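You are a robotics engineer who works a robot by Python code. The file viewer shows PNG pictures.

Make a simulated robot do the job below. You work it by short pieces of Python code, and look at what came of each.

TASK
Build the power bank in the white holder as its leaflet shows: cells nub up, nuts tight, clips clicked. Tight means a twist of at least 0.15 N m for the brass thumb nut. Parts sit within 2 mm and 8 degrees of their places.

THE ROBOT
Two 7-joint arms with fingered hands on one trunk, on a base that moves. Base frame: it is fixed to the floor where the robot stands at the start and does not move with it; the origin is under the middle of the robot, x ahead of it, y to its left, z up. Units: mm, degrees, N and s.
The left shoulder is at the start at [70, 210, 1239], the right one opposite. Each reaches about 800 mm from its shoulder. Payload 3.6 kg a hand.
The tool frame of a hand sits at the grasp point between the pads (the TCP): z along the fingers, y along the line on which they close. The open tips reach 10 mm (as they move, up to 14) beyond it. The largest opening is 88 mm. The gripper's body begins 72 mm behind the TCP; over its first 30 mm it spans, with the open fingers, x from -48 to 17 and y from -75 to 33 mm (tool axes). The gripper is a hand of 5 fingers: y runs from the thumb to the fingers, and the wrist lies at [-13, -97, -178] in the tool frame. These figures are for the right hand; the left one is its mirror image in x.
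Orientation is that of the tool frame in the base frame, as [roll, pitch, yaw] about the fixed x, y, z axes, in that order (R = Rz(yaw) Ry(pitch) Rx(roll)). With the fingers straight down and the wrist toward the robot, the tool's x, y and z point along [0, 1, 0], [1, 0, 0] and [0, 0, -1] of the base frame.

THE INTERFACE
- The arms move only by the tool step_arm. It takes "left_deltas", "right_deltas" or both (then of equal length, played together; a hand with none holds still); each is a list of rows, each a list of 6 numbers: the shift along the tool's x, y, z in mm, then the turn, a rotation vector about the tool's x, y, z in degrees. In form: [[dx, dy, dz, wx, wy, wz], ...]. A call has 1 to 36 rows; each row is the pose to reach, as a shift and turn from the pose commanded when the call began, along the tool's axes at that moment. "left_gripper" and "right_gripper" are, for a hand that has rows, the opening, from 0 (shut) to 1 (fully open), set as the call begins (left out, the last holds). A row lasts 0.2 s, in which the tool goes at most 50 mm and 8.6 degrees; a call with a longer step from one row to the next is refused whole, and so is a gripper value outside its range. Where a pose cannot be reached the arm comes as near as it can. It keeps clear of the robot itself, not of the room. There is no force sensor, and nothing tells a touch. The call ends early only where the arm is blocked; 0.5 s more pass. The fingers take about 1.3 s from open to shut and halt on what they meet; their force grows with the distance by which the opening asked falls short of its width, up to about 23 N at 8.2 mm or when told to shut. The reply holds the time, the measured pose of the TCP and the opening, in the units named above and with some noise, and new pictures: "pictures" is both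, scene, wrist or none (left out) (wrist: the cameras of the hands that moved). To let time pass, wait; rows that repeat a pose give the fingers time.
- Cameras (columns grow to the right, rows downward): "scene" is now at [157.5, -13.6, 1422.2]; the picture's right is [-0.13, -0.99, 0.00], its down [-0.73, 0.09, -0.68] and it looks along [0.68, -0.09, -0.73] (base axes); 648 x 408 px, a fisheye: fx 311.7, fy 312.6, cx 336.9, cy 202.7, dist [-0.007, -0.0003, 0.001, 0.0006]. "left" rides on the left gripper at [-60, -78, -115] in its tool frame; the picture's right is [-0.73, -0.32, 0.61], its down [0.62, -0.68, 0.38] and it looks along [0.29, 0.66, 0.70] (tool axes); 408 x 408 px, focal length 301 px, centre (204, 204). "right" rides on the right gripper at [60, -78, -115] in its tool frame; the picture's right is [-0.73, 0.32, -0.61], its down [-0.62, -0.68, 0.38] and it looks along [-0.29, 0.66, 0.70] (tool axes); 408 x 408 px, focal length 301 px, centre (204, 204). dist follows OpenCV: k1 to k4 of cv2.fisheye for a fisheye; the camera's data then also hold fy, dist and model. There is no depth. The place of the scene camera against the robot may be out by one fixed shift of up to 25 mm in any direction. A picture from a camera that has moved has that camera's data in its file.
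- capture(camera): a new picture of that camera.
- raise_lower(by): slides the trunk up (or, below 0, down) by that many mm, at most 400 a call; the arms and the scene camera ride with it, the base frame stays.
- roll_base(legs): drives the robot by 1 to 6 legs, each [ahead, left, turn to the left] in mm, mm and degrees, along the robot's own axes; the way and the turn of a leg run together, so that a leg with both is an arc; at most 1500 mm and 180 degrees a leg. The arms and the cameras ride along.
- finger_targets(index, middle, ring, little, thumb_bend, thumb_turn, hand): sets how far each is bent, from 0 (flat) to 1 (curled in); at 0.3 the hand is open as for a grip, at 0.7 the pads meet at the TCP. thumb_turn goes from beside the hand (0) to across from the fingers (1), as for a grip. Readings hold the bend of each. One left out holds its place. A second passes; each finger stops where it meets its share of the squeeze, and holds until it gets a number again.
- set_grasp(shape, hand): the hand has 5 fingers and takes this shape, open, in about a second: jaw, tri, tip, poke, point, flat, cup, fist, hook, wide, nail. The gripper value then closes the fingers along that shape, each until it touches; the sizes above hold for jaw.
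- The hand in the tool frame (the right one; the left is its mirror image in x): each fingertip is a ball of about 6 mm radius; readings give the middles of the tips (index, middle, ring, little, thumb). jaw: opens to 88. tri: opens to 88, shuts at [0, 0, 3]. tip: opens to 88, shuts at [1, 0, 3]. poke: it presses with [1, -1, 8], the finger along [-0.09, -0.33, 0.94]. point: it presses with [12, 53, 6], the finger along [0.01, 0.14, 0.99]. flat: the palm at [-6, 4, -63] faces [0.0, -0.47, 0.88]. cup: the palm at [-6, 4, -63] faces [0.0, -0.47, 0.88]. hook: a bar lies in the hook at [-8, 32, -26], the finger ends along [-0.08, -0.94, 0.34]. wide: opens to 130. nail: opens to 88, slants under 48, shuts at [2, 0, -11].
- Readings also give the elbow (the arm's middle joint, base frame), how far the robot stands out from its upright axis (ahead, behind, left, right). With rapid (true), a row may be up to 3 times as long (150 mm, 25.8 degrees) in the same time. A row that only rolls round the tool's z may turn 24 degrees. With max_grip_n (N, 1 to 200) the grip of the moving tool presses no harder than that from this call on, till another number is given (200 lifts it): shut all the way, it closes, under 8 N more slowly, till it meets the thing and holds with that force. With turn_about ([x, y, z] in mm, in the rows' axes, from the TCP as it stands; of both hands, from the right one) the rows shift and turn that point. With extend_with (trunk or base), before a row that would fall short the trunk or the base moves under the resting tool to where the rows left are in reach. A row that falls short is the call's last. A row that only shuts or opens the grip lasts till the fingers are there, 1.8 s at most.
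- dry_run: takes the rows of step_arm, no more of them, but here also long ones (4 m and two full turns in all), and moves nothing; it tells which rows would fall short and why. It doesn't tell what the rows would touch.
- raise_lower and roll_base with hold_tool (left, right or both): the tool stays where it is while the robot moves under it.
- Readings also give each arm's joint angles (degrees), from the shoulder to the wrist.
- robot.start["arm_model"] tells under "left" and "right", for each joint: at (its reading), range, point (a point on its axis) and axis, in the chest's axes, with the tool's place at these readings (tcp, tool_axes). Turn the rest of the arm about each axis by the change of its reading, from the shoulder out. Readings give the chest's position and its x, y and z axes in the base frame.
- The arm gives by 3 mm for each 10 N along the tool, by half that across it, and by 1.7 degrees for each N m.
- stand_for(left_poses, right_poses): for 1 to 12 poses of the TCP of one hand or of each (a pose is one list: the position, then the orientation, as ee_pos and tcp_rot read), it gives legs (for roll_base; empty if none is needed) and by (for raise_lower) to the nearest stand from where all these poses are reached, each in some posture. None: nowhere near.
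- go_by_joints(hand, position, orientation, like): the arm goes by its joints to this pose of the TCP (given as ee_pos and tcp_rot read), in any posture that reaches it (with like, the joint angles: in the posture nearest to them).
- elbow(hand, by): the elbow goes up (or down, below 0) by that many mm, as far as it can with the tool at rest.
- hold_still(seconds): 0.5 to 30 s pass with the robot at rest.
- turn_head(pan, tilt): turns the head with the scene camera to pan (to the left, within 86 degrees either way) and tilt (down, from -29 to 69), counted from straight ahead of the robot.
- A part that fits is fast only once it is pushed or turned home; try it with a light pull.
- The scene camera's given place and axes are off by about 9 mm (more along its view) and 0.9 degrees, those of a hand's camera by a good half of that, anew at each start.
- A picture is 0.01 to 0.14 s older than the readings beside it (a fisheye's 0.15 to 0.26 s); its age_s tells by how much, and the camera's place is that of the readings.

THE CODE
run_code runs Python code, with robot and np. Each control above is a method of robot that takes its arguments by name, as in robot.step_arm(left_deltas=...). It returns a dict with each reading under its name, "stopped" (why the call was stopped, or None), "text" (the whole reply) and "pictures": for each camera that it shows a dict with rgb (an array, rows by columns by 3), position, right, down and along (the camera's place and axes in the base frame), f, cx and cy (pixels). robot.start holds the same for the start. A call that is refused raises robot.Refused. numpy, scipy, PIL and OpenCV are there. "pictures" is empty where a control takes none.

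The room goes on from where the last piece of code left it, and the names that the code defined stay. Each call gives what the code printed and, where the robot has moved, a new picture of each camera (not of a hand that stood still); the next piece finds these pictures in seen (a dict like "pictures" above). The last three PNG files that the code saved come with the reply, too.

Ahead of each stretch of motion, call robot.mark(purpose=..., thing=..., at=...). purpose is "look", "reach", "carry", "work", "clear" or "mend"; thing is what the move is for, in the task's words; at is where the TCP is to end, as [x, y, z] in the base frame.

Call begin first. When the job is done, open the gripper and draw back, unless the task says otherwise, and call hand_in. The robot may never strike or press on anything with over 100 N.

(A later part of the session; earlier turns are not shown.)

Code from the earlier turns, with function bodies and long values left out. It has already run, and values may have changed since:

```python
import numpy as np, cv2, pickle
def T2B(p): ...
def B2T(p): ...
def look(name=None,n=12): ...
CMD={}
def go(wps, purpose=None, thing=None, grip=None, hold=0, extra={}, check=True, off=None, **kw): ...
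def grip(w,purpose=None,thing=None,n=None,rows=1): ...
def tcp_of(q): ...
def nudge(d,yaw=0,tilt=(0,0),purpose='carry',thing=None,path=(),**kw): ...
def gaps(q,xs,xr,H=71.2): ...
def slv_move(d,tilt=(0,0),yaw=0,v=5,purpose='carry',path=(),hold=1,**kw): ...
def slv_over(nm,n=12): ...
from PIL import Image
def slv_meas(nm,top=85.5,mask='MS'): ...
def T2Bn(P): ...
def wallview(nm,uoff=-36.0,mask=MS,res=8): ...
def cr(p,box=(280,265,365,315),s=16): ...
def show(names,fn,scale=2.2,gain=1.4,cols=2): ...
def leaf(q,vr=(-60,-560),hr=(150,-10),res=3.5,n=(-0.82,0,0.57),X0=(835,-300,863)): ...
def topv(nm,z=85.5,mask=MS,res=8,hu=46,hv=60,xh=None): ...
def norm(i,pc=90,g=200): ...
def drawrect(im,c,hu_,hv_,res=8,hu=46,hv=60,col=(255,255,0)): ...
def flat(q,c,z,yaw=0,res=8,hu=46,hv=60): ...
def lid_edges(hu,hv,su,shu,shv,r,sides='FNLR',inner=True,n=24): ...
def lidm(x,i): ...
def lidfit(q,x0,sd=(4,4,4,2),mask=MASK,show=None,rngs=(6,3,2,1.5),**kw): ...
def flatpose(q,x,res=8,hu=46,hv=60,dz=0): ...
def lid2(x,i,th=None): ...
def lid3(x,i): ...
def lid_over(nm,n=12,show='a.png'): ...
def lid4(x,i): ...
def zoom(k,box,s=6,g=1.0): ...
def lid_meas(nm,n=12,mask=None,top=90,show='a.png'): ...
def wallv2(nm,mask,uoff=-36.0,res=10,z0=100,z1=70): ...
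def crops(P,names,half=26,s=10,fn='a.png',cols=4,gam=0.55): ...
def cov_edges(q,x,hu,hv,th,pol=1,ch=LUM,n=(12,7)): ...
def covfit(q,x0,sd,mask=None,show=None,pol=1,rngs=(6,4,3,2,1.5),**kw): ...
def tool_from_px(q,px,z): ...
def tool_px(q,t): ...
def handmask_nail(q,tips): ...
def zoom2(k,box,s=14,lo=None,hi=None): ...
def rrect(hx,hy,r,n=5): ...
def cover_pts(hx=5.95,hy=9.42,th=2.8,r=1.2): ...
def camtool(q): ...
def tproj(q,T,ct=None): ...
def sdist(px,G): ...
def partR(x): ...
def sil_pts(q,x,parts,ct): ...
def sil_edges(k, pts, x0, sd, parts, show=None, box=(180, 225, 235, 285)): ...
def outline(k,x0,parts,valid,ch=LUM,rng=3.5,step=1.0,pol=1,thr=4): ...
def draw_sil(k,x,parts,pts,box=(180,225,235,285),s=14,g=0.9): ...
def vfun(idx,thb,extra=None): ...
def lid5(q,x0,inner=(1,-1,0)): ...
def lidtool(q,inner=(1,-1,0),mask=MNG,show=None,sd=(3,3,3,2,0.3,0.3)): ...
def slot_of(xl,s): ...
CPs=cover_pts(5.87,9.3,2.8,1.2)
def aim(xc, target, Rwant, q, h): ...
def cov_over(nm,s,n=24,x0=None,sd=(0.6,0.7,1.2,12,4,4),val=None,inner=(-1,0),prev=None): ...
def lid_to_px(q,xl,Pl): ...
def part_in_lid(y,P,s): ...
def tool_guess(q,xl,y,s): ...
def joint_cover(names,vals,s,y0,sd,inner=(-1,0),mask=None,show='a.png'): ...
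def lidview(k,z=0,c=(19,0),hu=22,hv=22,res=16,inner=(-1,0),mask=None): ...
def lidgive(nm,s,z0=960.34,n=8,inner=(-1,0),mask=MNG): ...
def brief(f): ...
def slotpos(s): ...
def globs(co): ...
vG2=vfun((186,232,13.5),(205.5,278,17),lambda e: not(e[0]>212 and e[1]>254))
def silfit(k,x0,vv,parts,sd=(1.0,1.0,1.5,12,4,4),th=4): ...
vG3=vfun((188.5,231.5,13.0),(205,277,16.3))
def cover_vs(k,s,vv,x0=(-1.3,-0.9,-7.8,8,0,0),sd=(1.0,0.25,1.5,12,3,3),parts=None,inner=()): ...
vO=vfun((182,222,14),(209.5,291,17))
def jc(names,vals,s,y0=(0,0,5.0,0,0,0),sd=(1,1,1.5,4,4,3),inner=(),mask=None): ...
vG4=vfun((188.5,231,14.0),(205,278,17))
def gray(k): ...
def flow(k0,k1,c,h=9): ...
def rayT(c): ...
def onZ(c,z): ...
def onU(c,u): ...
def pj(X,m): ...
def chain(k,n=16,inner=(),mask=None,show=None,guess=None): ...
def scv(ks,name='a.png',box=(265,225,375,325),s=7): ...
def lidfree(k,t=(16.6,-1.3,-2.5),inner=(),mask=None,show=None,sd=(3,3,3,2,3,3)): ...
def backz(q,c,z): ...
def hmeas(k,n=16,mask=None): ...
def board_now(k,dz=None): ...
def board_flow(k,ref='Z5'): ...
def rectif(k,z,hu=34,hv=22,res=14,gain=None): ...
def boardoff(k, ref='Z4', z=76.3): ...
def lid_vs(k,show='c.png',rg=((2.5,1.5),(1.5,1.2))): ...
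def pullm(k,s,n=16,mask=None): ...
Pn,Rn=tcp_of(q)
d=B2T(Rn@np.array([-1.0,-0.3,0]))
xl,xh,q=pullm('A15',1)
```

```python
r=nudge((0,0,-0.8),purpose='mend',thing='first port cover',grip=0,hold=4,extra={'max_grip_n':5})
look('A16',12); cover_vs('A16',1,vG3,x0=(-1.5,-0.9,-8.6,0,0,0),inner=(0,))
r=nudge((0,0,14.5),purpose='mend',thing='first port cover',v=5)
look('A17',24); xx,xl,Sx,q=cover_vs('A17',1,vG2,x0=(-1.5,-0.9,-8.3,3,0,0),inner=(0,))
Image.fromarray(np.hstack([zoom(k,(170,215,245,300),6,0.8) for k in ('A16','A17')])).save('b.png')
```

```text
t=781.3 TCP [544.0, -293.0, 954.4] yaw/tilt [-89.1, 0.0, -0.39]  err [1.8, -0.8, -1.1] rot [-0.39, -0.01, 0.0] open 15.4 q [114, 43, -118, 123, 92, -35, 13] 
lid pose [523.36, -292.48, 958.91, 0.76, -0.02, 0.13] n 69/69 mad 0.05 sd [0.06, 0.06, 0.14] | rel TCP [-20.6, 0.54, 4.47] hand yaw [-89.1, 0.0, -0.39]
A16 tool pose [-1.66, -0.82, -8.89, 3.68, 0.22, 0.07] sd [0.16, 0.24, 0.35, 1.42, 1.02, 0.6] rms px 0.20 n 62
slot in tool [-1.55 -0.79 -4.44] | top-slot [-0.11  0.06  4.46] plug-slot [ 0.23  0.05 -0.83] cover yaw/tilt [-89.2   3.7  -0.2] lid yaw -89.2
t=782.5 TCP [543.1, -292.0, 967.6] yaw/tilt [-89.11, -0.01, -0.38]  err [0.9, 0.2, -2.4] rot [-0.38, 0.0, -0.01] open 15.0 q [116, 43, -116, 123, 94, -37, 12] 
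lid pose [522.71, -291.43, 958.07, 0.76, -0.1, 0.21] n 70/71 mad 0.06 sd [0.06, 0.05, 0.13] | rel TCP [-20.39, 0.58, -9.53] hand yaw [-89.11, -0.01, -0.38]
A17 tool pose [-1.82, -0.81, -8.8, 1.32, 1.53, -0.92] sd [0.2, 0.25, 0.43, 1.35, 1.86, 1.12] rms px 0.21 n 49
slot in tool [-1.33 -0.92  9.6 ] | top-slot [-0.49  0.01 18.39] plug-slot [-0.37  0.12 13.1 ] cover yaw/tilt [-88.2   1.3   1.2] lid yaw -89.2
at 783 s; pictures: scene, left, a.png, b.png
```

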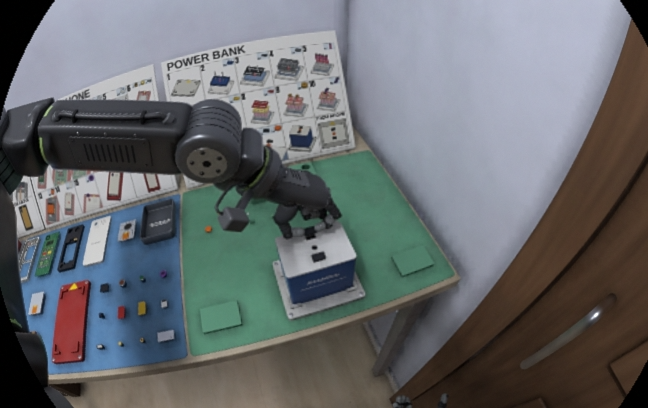

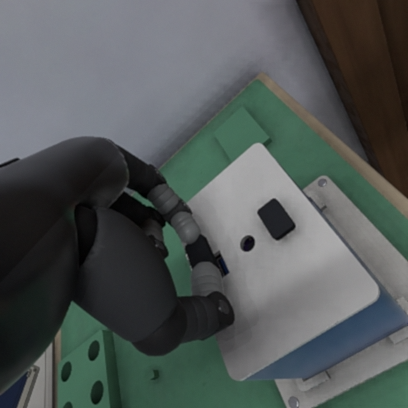

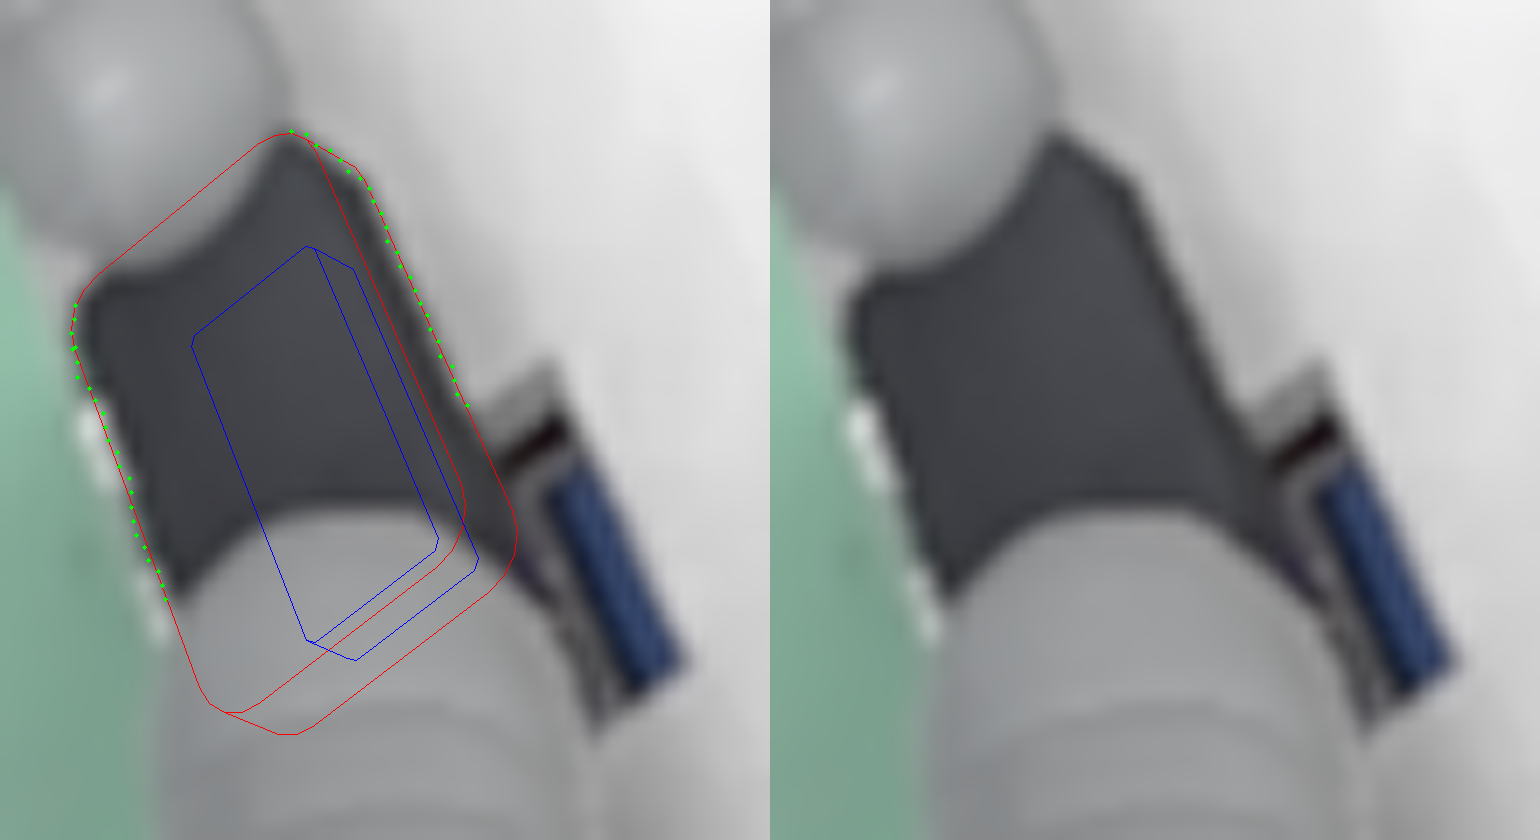

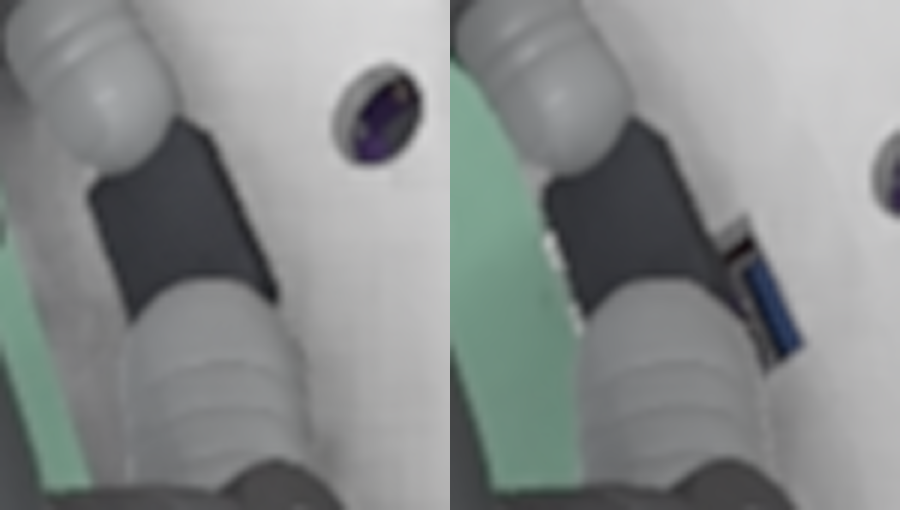

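```python
r=nudge((0.35,-0.05,-12.2),purpose='mend',thing='first port cover',v=4,hold=1)
look('A18',24); xx,xl,Sx,q=cover_vs('A18',1,vG3,x0=(-1.7,-0.85,-8.7,2,0,0),inner=(0,))
```

```text
t=784.0 TCP [543.7, -293.8, 957.4] yaw/tilt [-89.11, 0.07, -0.49]  err [1.2, -1.5, -0.4] rot [-0.49, -0.08, -0.01] open 14.2 q [114, 43, -117, 122, 92, -36, 13] 
lid pose [522.73, -292.71, 959.74, 0.8, -0.22, 0.14] n 70/70 mad 0.08 sd [0.06, 0.05, 0.11] | rel TCP [-20.98, 1.05, 2.29] hand yaw [-89.11, 0.07, -0.49]
A18 tool pose [-1.36, -1.11, -7.37, 3.57, -5.78, -0.63] sd [0.21, 0.35, 0.48, 2.06, 1.18, 0.58] rms px 0.28 n 65
slot in tool [-1.92 -1.32 -2.26] | top-slot [ 0.56 -0.16  5.12] plug-slot [ 0.91 -0.73 -0.14] cover yaw/tilt [-88.5   3.6  -6.3] lid yaw -89.2
at 784 s; pictures: scene, left, a.png
```

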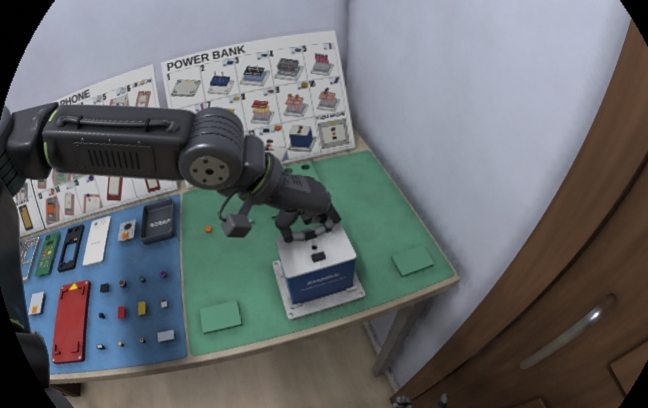

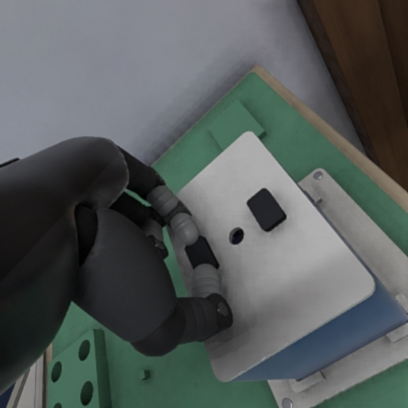

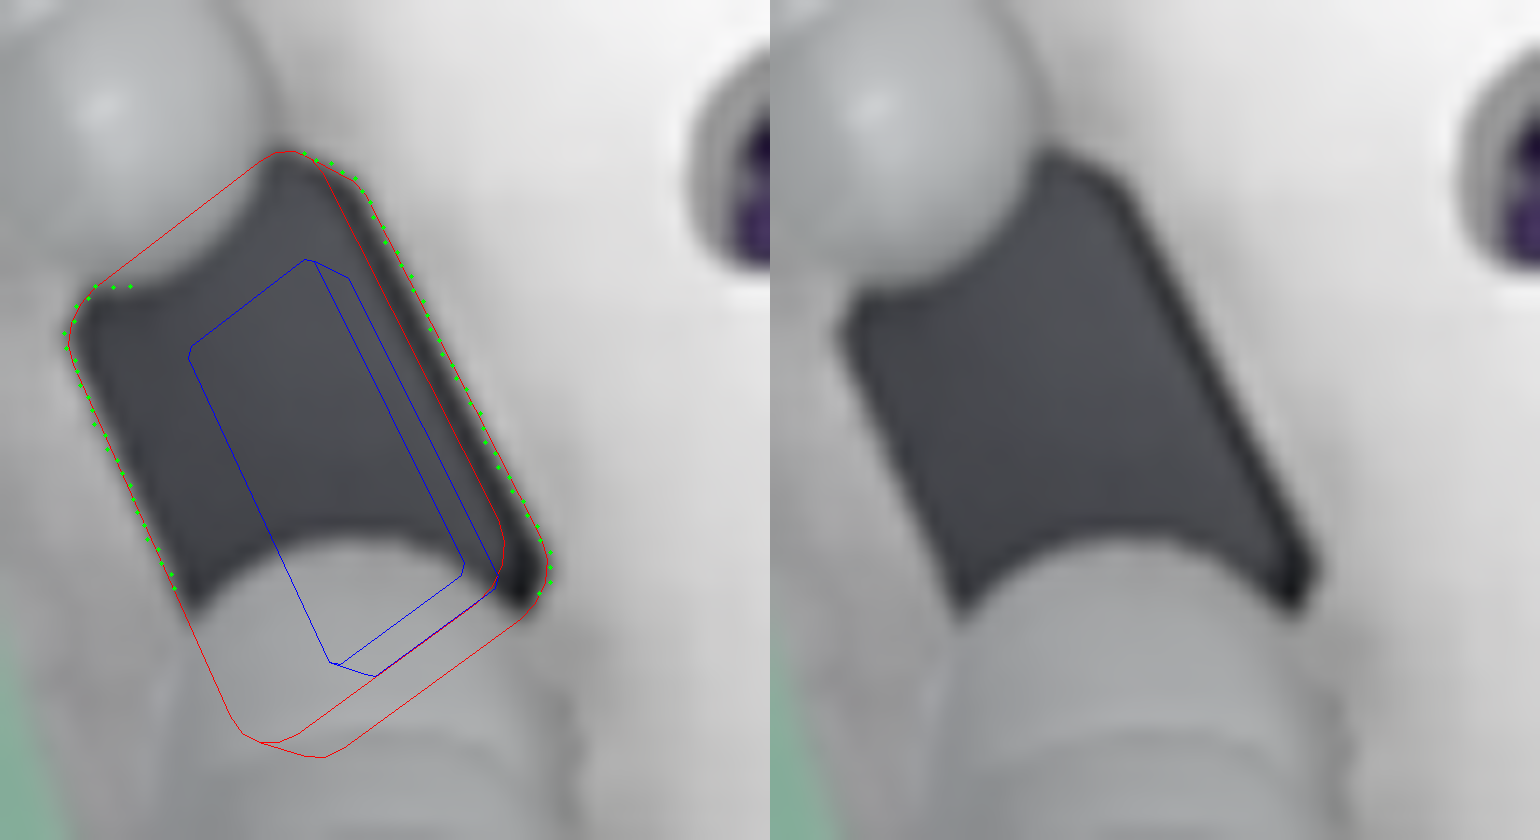

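```python
vG5=vfun((187,232.5,14.0),(205,279,16.5))
xx,xl,Sx,q=cover_vs('A18',1,vG5,x0=(-1.5,-1.2,-7.5,2,-3,0),sd=(1,0.4,1.5,12,5,3),inner=(0,))
xx2,xl,Sx,q=cover_vs('A18',1,vG5,x0=(-1.5,-1.2,-7.5,2,-3,0),sd=(1,0.4,1.5,12,5,3),parts=CPs,inner=(0,))
hmeas('A18',0)
Image.fromarray(np.hstack([zoom(k,(170,215,245,300),6,0.8) for k in ('A16','A17','A18')])).save('b.png')
```

```text
lid pose [522.73, -292.71, 959.74, 0.8, -0.22, 0.14] n 70/70 mad 0.08 sd [0.06, 0.05, 0.11] | rel TCP [-20.98, 1.05, 2.29] hand yaw [-89.11, 0.07, -0.49]
A18 tool pose [-1.46, -1.26, -7.61, 3.06, -7.19, 0.44] sd [0.2, 0.33, 0.45, 1.72, 1.24, 0.62] rms px 0.16 n 63
slot in tool [-1.92 -1.32 -2.26] | top-slot [ 0.45 -0.01  5.35] plug-slot [ 0.75 -0.71  0.11] cover yaw/tilt [-89.6   3.1  -7.7] lid yaw -89.2
lid pose [522.73, -292.71, 959.74, 0.8, -0.22, 0.14] n 70/70 mad 0.08 sd [0.06, 0.05, 0.11] | rel TCP [-20.98, 1.05, 2.29] hand yaw [-89.11, 0.07, -0.49]
A18 tool pose [-1.39, -1.12, -7.35, 4.93, -4.09, -1.26] sd [0.2, 0.33, 0.45, 2.03, 1.05, 0.47] rms px 0.18 n 63
slot in tool [-1.92 -1.32 -2.26] | top-slot [ 0.53 -0.15  5.09] plug-slot [ 1.   -0.55 -0.17] cover yaw/tilt [-87.9   5.   -4.6] lid yaw -89.2
A18 holder in tool [-21.01  -1.92  85.2 ] CMDz 957.80 rel -0.40 [[-2.2, 11.5, -11.2], [-1.9, -14.8, -11.3]] 14.2
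at 784 s; pictures: a.png, b.png
```

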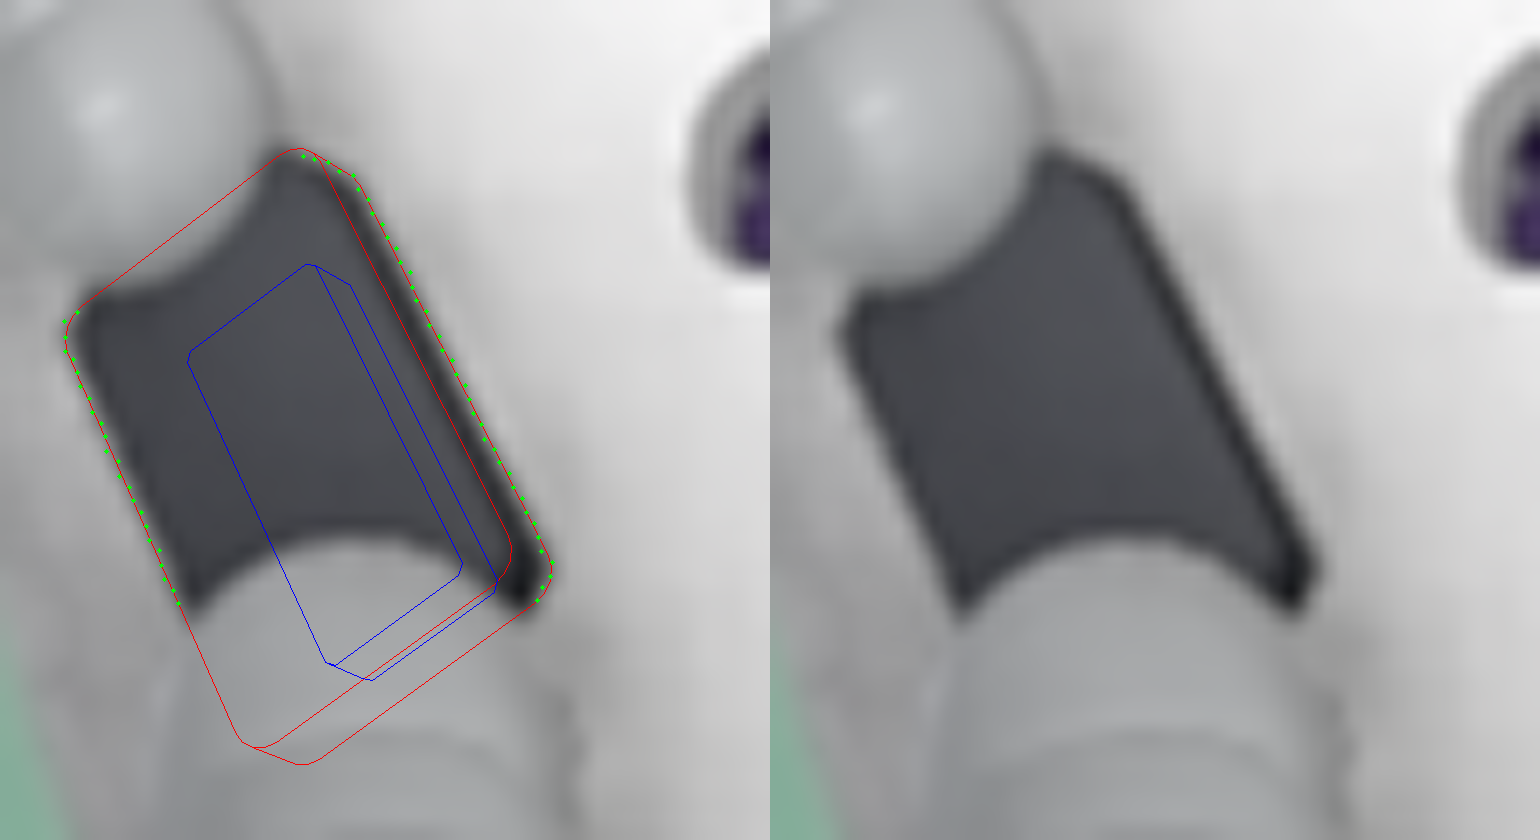

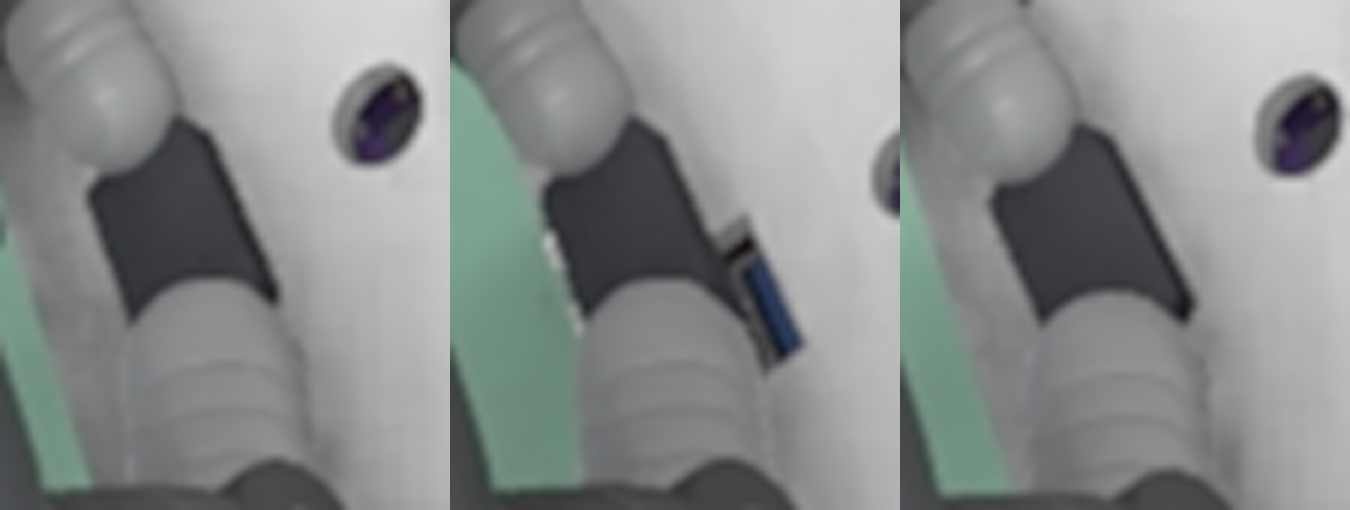

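```python
r=nudge((-0.55,0.3,-0.9),purpose='mend',thing='first port cover',path=[(-0.55,0.3,0)],v=0.7,hold=1)
look('A19',16); xx,xl,Sx,q=cover_vs('A19',1,vG5,x0=(-1.5,-1.2,-7.8,2,-3,0),sd=(1,0.4,1.5,12,5,3),inner=(0,))
```

```text
t=785.0 TCP [543.7, -292.5, 954.7] yaw/tilt [-89.13, -0.06, -0.4]  err [1.7, -0.6, -2.2] rot [-0.4, 0.06, -0.03] open 14.4 q [114, 43, -117, 122, 92, -36, 13] 
lid pose [523.03, -291.4, 957.88, 0.74, -0.19, 0.22] n 70/70 mad 0.07 sd [0.06, 0.05, 0.11] | rel TCP [-20.62, 1.12, 3.2] hand yaw [-89.13, -0.06, -0.4]
A19 tool pose [-1.08, -1.13, -7.6, 3.12, -7.93, 1.75] sd [0.2, 0.33, 0.45, 1.59, 1.38, 0.75] rms px 0.18 n 63
slot in tool [-1.57 -1.37 -3.14] | top-slot [ 0.49 -0.2   4.46] plug-slot [ 0.77 -0.97 -0.77] cover yaw/tilt [-90.9   3.1  -8.3] lid yaw -89.3
at 785 s; pictures: scene, a.png
```

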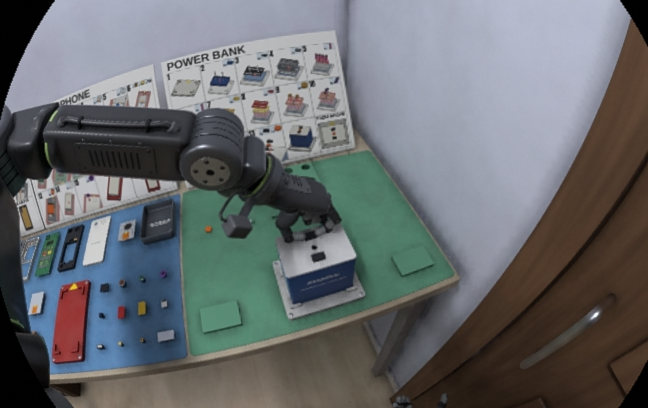

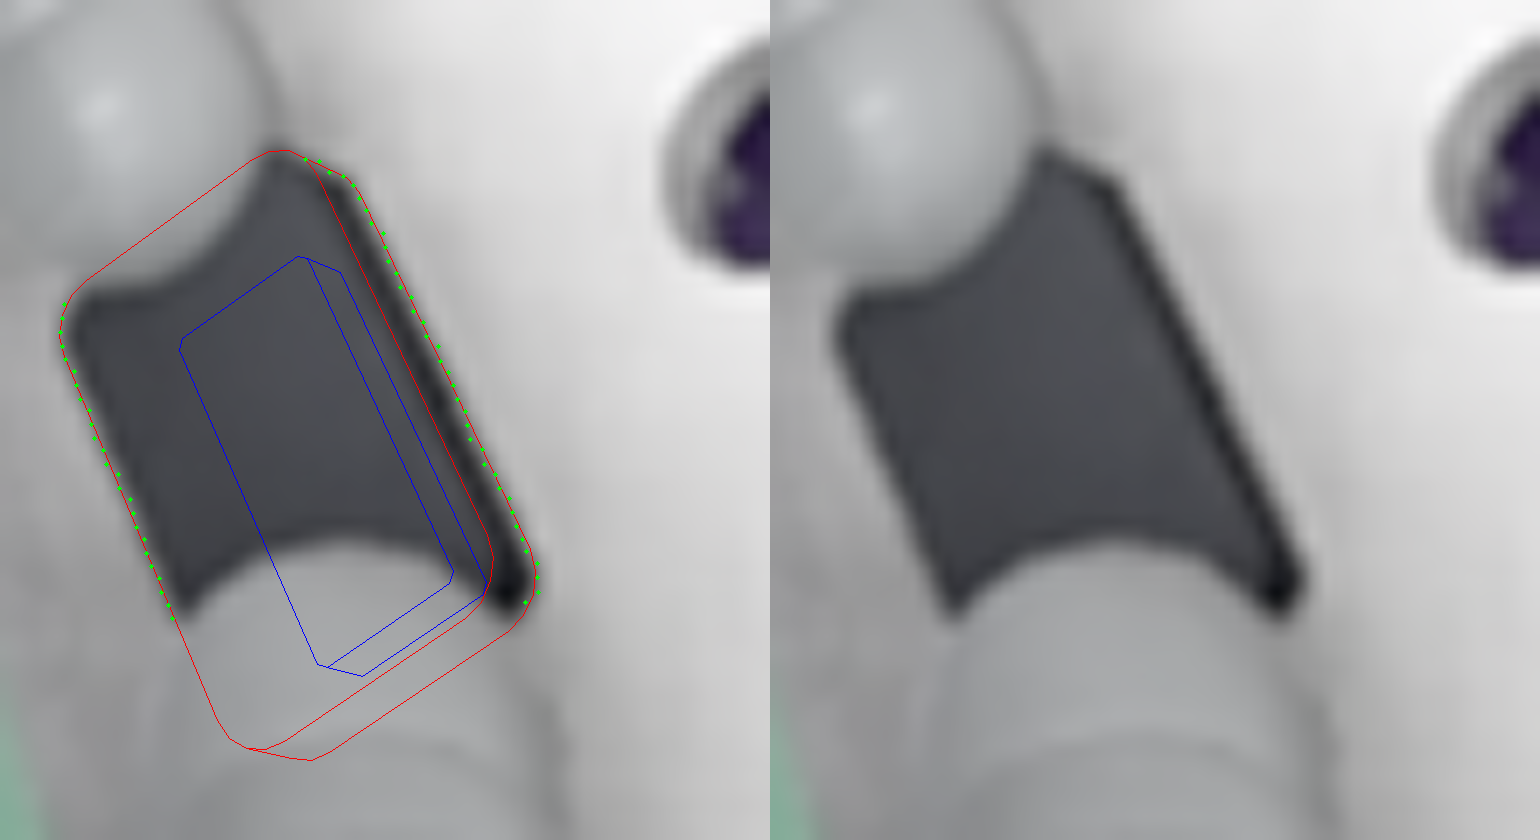

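```python
r=grip(28,'mend','first port cover',5)
look('A20',24)
y,D=jc(['A20'],[vO],1,y0=(0,0,5,0,0,0),inner=(0,))
```

```text
t=786.7 TCP [543.8, -292.3, 954.3] yaw/tilt [-89.15, -0.06, -0.5]  err [1.8, -0.3, -2.6] rot [-0.5, 0.05, -0.05] open 28.4 q [114, 43, -117, 122, 91, -35, 13] 
   tips [-1.1, 19.8, -10.4] [-0.5, -20.9, -12.2] bend [0.68, 0.93, 0.95, 0.97, 0.5, 1.0]
lid pose [523.05, -291.35, 958.09, 0.69, -0.03, 0.19] n 67/69 mad 0.05 sd [0.05, 0.06, 0.15] | rel TCP [-20.75, 0.92, 3.77] hand yaw [-89.15, -0.06, -0.5]
du dv ztop roll pitch yaw hx hy th r [0.33, 0.42, 4.84, -0.14, -0.88, 0.35, 5.86, 9.39, 2.96, 1.97] 
 sd [0.23, 0.31, 0.44, 0.78, 0.52, 0.36, 0.02, 0.02, 0.02, 0.02] rms 0.24 104
at 787 s; pictures: scene, left, a.png
```

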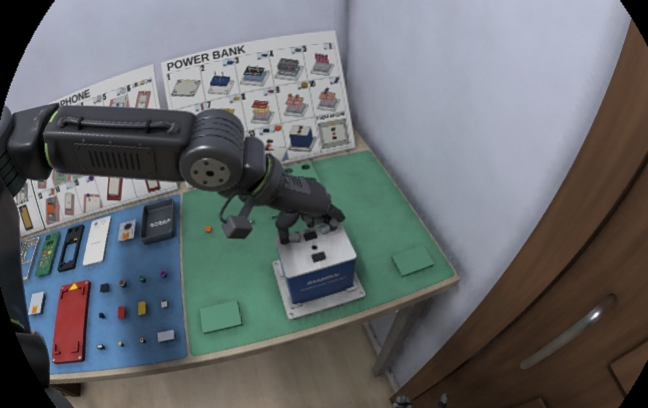

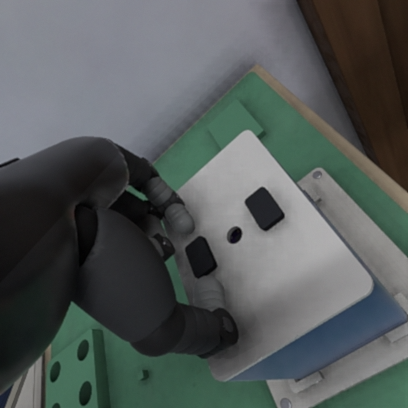

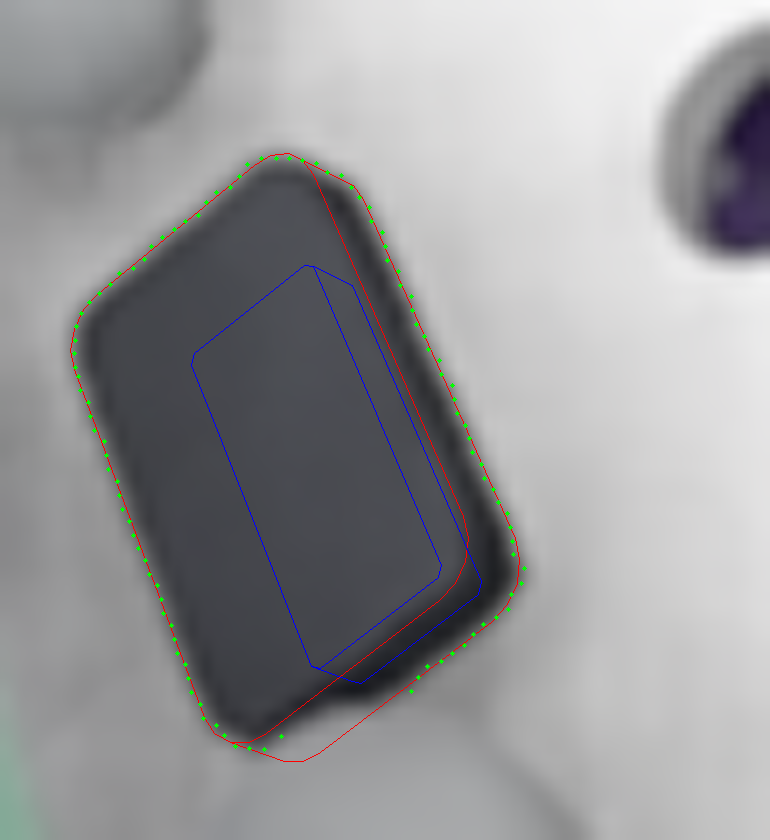

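```python
def press_part(k,s,thing,q,xl,top=5.0,seated=3.45,give=10.0):
    Pn,Rn=tcp_of(q); st=Rn.T@T2B(slot_of(xl,s)-Pn); Rw=CMD['R']
    d=B2T(Rn@np.array([st[0]+2.7,st[1]+1.4,0])); d[2]=0
    up=(top-4.7+3.2)-st[2]+1.0
    P0=CMD['P']+CMD['off']
    go([(P0+d*0.3+[0,0,up*0.7],Rw,5),(P0+d+[0,0,up],Rw,4)],'work',thing)
    P0=CMD['P']+CMD['off']; dn=(st[2]+up)-(seated-4.7)+give
    go([(P0+[0,0,-0.6],Rw,0.25),(P0+[0,0,-dn],Rw,3)],'work',thing,grip=0,hold=1,extra={'max_grip_n':12})
    return pullm(k,s)
xl,xh,q=press_part('A21',1,'first port cover',D[0][0],D[0][1])
```

```text
t=787.8 TCP [544.6, -290.9, 962.8] yaw/tilt [-89.13, -0.02, -0.36]  err [1.6, 1.3, -2.3] rot [-0.36, 0.01, -0.03] open 28.3 q [114, 43, -116, 122, 93, -36, 12] 
t=791.3 TCP [543.0, -293.7, 956.8] yaw/tilt [-89.11, 0.04, -0.93]  err [0.0, -1.5, 7.5] rot [-0.93, -0.05, -0.01] open 0.2 q [114, 43, -116, 122, 91, -35, 13] 
A21 CMDz 949.36 holder z in tool 85.72 | lid-holder [-0.01 -0.05 87.48] yaw/tilt [ 0.71 -0.11  0.14] | open 0.2
   rel 8.56 seat in tool [-2.14 -0.8  -1.69] [[-4.5, 1.4, -11.6], [-2.2, -6.2, -12.7]]
at 791 s; pictures: scene, left
```

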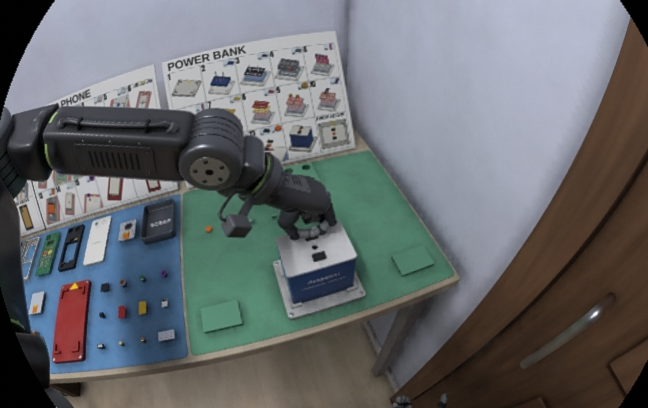

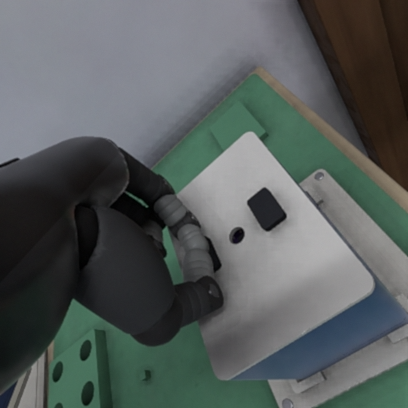

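```python
def take_for_pull(k,s,thing,q,xl,w=28,N=10):
    Pn,Rn=tcp_of(q); st=Rn.T@T2B(slot_of(xl,s)-Pn); Rw=CMD['R']
    d=B2T(Rn@np.array([st[0]+2.2,st[1]+1.0,0])); d[2]=0
    nudge((0,0,962.0-CMD['P'][2]),purpose='work',thing=thing,v=6)
    P0=CMD['P']+CMD['off']
    go([(P0+d+[0,0,-0.3],Rw,0.2),(P0+d+[0,0,-5.4],Rw,2.5)],'work',thing,grip=w,hold=1,extra={'max_grip_n':N})
    return pullm(k,s)
xl,xh,q=take_for_pull('A22',1,'first port cover',q,xl)
y,D=jc(['A22'],[vO],1,y0=(0,0,3.45,0,0,0),inner=(0,))
r=grip(0,'work','first port cover',10)
xl,xh,q=pullm('A23',1)
r=nudge((0,0,3.0),purpose='work',thing='first port cover',v=1.2,hold=1)
xl,xh,q=pullm('A24',1)
for k in ('A23','A24'): cover_vs(k,1,vG4,x0=(-2.0,-1.0,-6.2,0,0,0))
```

```text
t=792.5 TCP [543.5, -292.0, 957.8] yaw/tilt [-89.15, -0.05, -0.33]  err [0.4, 0.2, -4.2] rot [-0.33, 0.05, -0.05] open 0.2 q [115, 43, -117, 122, 93, -35, 12] 
t=794.7 TCP [545.0, -293.0, 955.0] yaw/tilt [-89.16, -0.01, -0.48]  err [1.9, -0.6, -1.6] rot [-0.48, 0.0, -0.06] open 27.2 q [114, 43, -118, 122, 92, -35, 13] 
A22 CMDz 956.60 holder z in tool 83.89 | lid-holder [ 0.01  0.04 87.39] yaw/tilt [ 0.72 -0.27  0.1 ] | open 27.2
   rel -0.51 seat in tool [-2.67 -1.23 -3.47] [[-0.8, 19.9, -10.9], [-2.0, -20.7, -10.8]]
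lid pose [523.31, -291.89, 958.86, 0.7, 0.03, 0.11] n 67/68 mad 0.06 sd [0.06, 0.07, 0.16] | rel TCP [-21.69, 1.13, 3.9] hand yaw [-89.16, -0.01, -0.48]
du dv ztop roll pitch yaw hx hy th r [0.21, -0.13, 3.28, -0.75, -0.55, 0.08, 5.86, 9.39, 2.96, 1.97] 
 sd [0.22, 0.3, 0.43, 0.76, 0.53, 0.35, 0.02, 0.02, 0.02, 0.02] rms 0.21 105
t=795.6 TCP [544.9, -293.3, 954.9] yaw/tilt [-89.15, -0.02, -0.46]  err [1.8, -0.8, -1.7] rot [-0.46, 0.01, -0.05] open 15.9 q [114, 43, -118, 122, 92, -35, 13] 
   tips [-1.5, 12.5, -10.0] [-2.2, -15.2, -10.8] bend [0.73, 0.93, 0.95, 0.96, 0.5, 1.0]
A23 CMDz 956.60 holder z in tool 83.99 | lid-holder [-0.    0.09 87.53] yaw/tilt [ 0.78 -0.25  0.08] | open 15.9
   rel -0.41 seat in tool [-2.58 -1.51 -3.52] [[-1.5, 12.5, -10.0], [-2.2, -15.2, -10.8]]
t=797.3 TCP [544.0, -291.7, 957.4] yaw/tilt [-89.15, -0.08, -0.39]  err [0.9, 0.7, -2.2] rot [-0.39, 0.07, -0.05] open 12.6 q [114, 43, -117, 122, 92, -35, 12] 
A24 CMDz 959.60 holder z in tool 86.93 | lid-holder [ 0.02 -0.   87.4 ] yaw/tilt [ 0.79 -0.21  0.07] | open 12.6
   rel -0.47 seat in tool [-2.61 -1.29 -0.48] [[-3.6, 11.6, -9.4], [-2.2, -14.7, -11.3]]
lid pose [523.23, -291.98, 958.54, 0.8, -0.17, 0.04] n 55/56 mad 0.05 sd [0.06, 0.05, 0.13] | rel TCP [-21.66, 1.27, 3.63] hand yaw [-89.15, -0.02, -0.46]
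A23 tool pose [-2.14, -1.04, -6.66, 1.86, 0.09, -0.27] sd [0.15, 0.23, 0.32, 1.24, 0.85, 0.48] rms px 0.19 n 63
slot in tool [-2.6  -1.55 -3.63] | top-slot [ 0.47 -0.47  3.03] plug-slot [ 0.64 -0.5  -2.27] cover yaw/tilt [-88.9   1.8  -0.4] lid yaw -89.2
lid pose [522.32, -290.68, 957.96, 0.79, -0.19, 0.06] n 57/57 mad 0.07 sd [0.07, 0.05, 0.12] | rel TCP [-21.66, 1.0, 0.51] hand yaw [-89.15, -0.08, -0.39]
A24 tool pose [-2.38, -1.29, -4.95, 2.77, -1.01, -2.44] sd [0.2, 0.32, 0.45, 1.34, 0.72, 0.38] rms px 0.32 n 76
slot in tool [-2.61 -1.3  -0.5 ] | top-slot [0.23 0.03 4.45] plug-slot [ 0.48 -0.09 -0.84] cover yaw/tilt [-86.7   2.7  -1.4] lid yaw -89.2
at 797 s; pictures: scene, left, a.png
```

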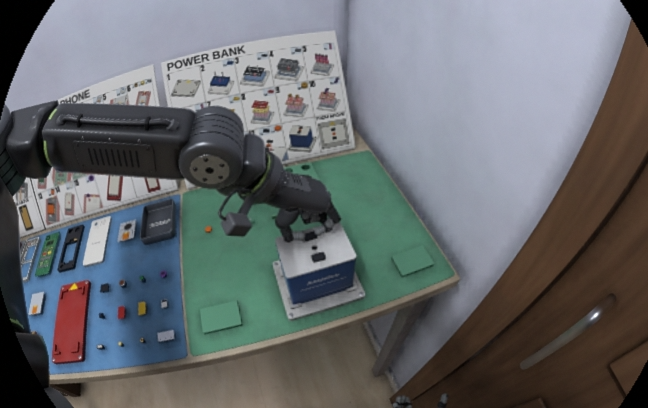

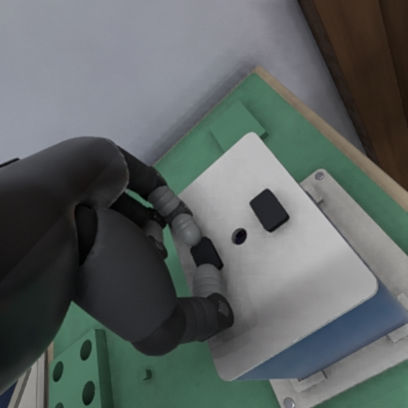

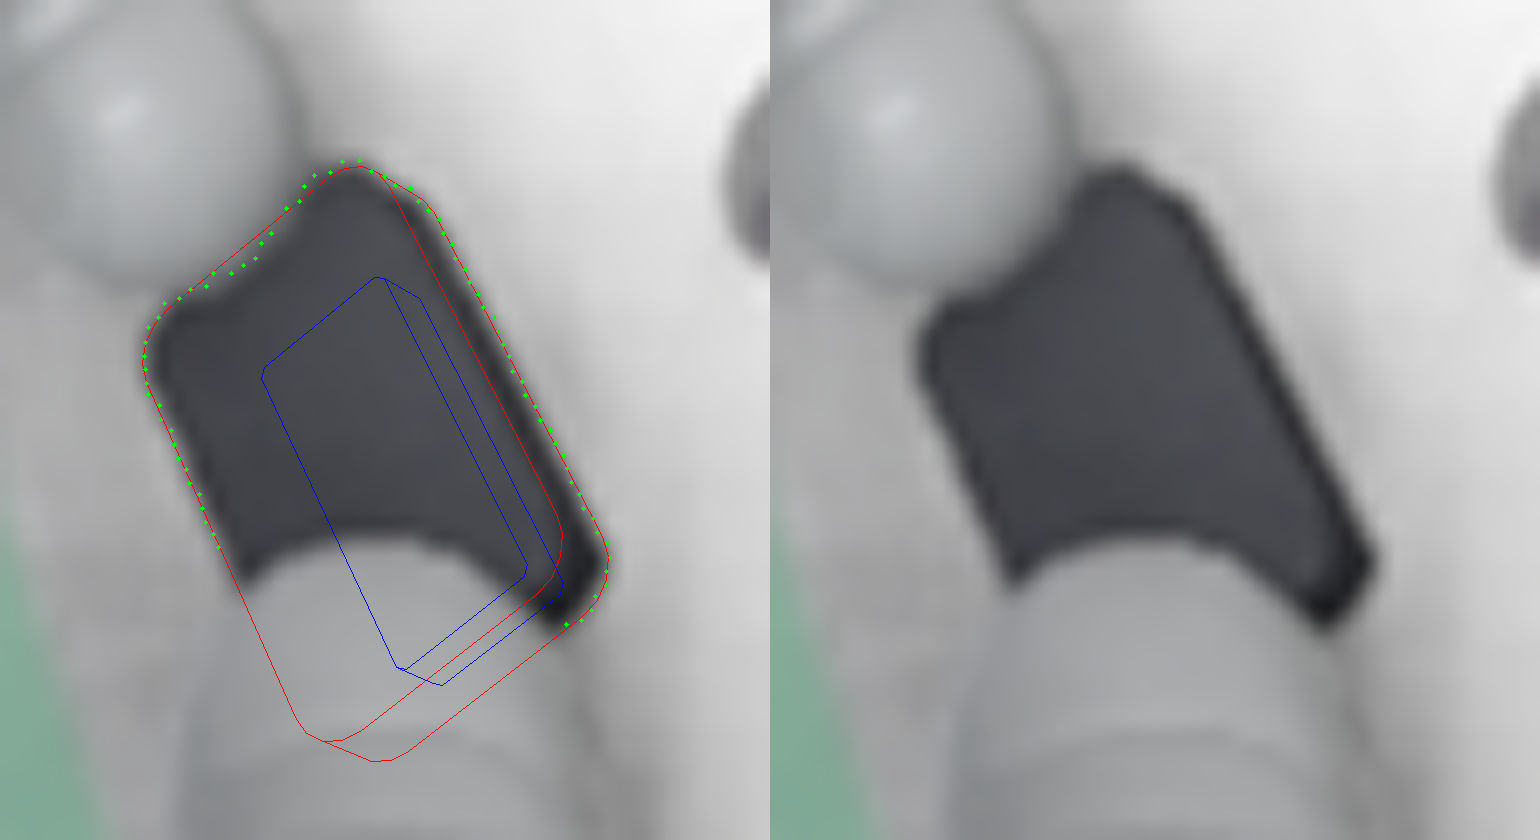

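```python
Pn,Rn=tcp_of(q); d=B2T(Rn@np.array([-0.8,-0.3,0])); d[2]=-3.7
r=nudge(d,purpose='mend',thing='first port cover',path=[(0,0,-0.3)],v=1.5,grip=28,hold=1)
xl,xh,q=pullm('A25',1)
y,D=jc(['A25'],[vO],1,y0=(0,0,5,0,0,0),inner=(0,))
```

```text
t=799.7 TCP [543.7, -292.3, 953.9] yaw/tilt [-89.13, -0.14, -0.4]  err [1.4, -0.2, -2.0] rot [-0.4, 0.14, -0.03] open 28.8 q [114, 43, -118, 123, 91, -35, 13] 
A25 CMDz 955.90 holder z in tool 83.40 | lid-holder [ 0.14 -0.03 87.45] yaw/tilt [ 0.75 -0.15  0.2 ] | open 28.8
   rel -0.30 seat in tool [-1.67 -0.52 -4.02] [[-1.0, 20.1, -11.4], [-0.6, -20.9, -12.2]]
lid pose [522.99, -291.84, 958.39, 0.75, 0.13, 0.16] n 67/68 mad 0.06 sd [0.06, 0.07, 0.16] | rel TCP [-20.69, 0.43, 4.49] hand yaw [-89.13, -0.14, -0.4]
du dv ztop roll pitch yaw hx hy th r [-0.03, 0.19, 4.62, -0.42, -0.52, 1.55, 5.86, 9.39, 2.96, 1.97] 
 sd [0.21, 0.29, 0.41, 0.72, 0.52, 0.34, 0.02, 0.02, 0.02, 0.02] rms 0.25 113
at 800 s; pictures: scene, left, a.png
```

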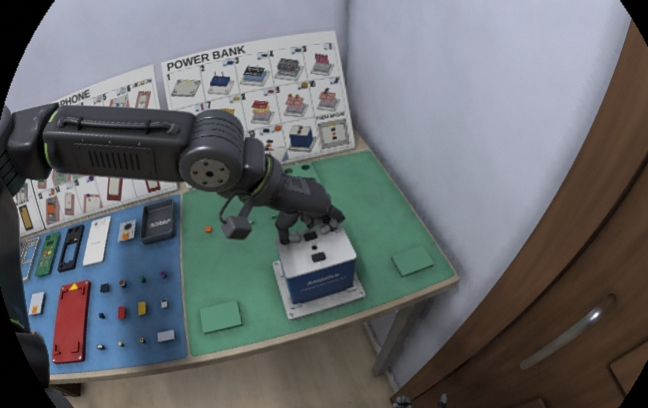

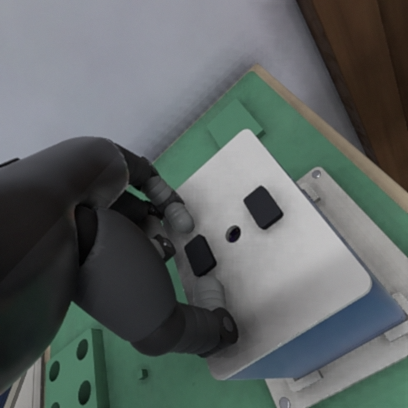

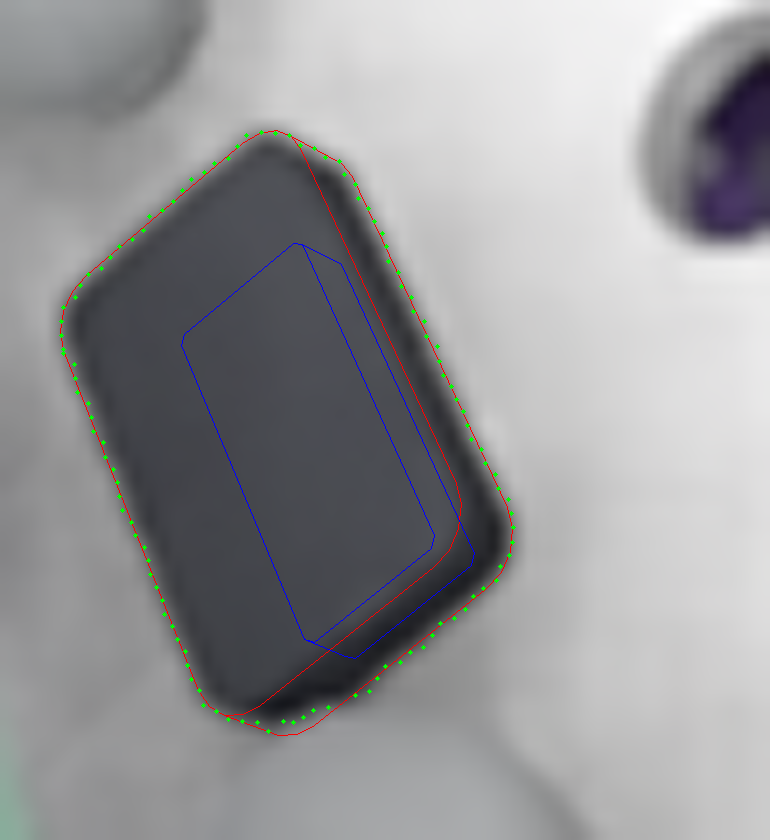

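```python
r=grip(0,'mend','first port cover',5)
r=nudge((0,0,0.9),purpose='mend',thing='first port cover',path=[(0,0,14),(0,0,14.1),(0,0,3.5)],v=4.5,hold=1)
look('A26',16); xx,xl,Sx,q=cover_vs('A26',1,vG5,x0=(-1.6,-1.0,-8.3,2,-2,0),sd=(1,0.4,1.5,12,5,3),inner=(0,))
```

```text
t=800.8 TCP [543.5, -292.5, 954.1] yaw/tilt [-89.11, -0.12, -0.42]  err [1.2, -0.4, -1.8] rot [-0.42, 0.11, -0.01] open 18.3 q [114, 43, -118, 123, 91, -35, 13] 
   tips [-1.5, 14.0, -11.6] [-1.7, -15.4, -11.9] bend [0.72, 0.93, 0.95, 0.96, 0.5, 1.0]
t=802.8 TCP [543.8, -293.4, 956.5] yaw/tilt [-89.16, 0.09, -0.6]  err [1.5, -1.3, -0.3] rot [-0.6, -0.1, -0.06] open 14.2 q [114, 43, -117, 122, 92, -36, 13] 
lid pose [523.06, -292.39, 958.07, 0.73, -0.08, 0.18] n 69/70 mad 0.06 sd [0.06, 0.05, 0.12] | rel TCP [-20.72, 1.04, 1.55] hand yaw [-89.16, 0.09, -0.6]
A26 tool pose [-1.75, -2.32, -8.38, 6.66, 6.26, -1.56] sd [0.25, 0.42, 0.54, 1.47, 0.87, 0.53] rms px 0.27 n 65
slot in tool [-1.66 -1.29 -1.51] | top-slot [-0.11  1.11  6.86] plug-slot [0.49 1.65 1.62] cover yaw/tilt [-87.6   6.7   5.7] lid yaw -89.3
at 803 s; pictures: scene, left, a.png
```

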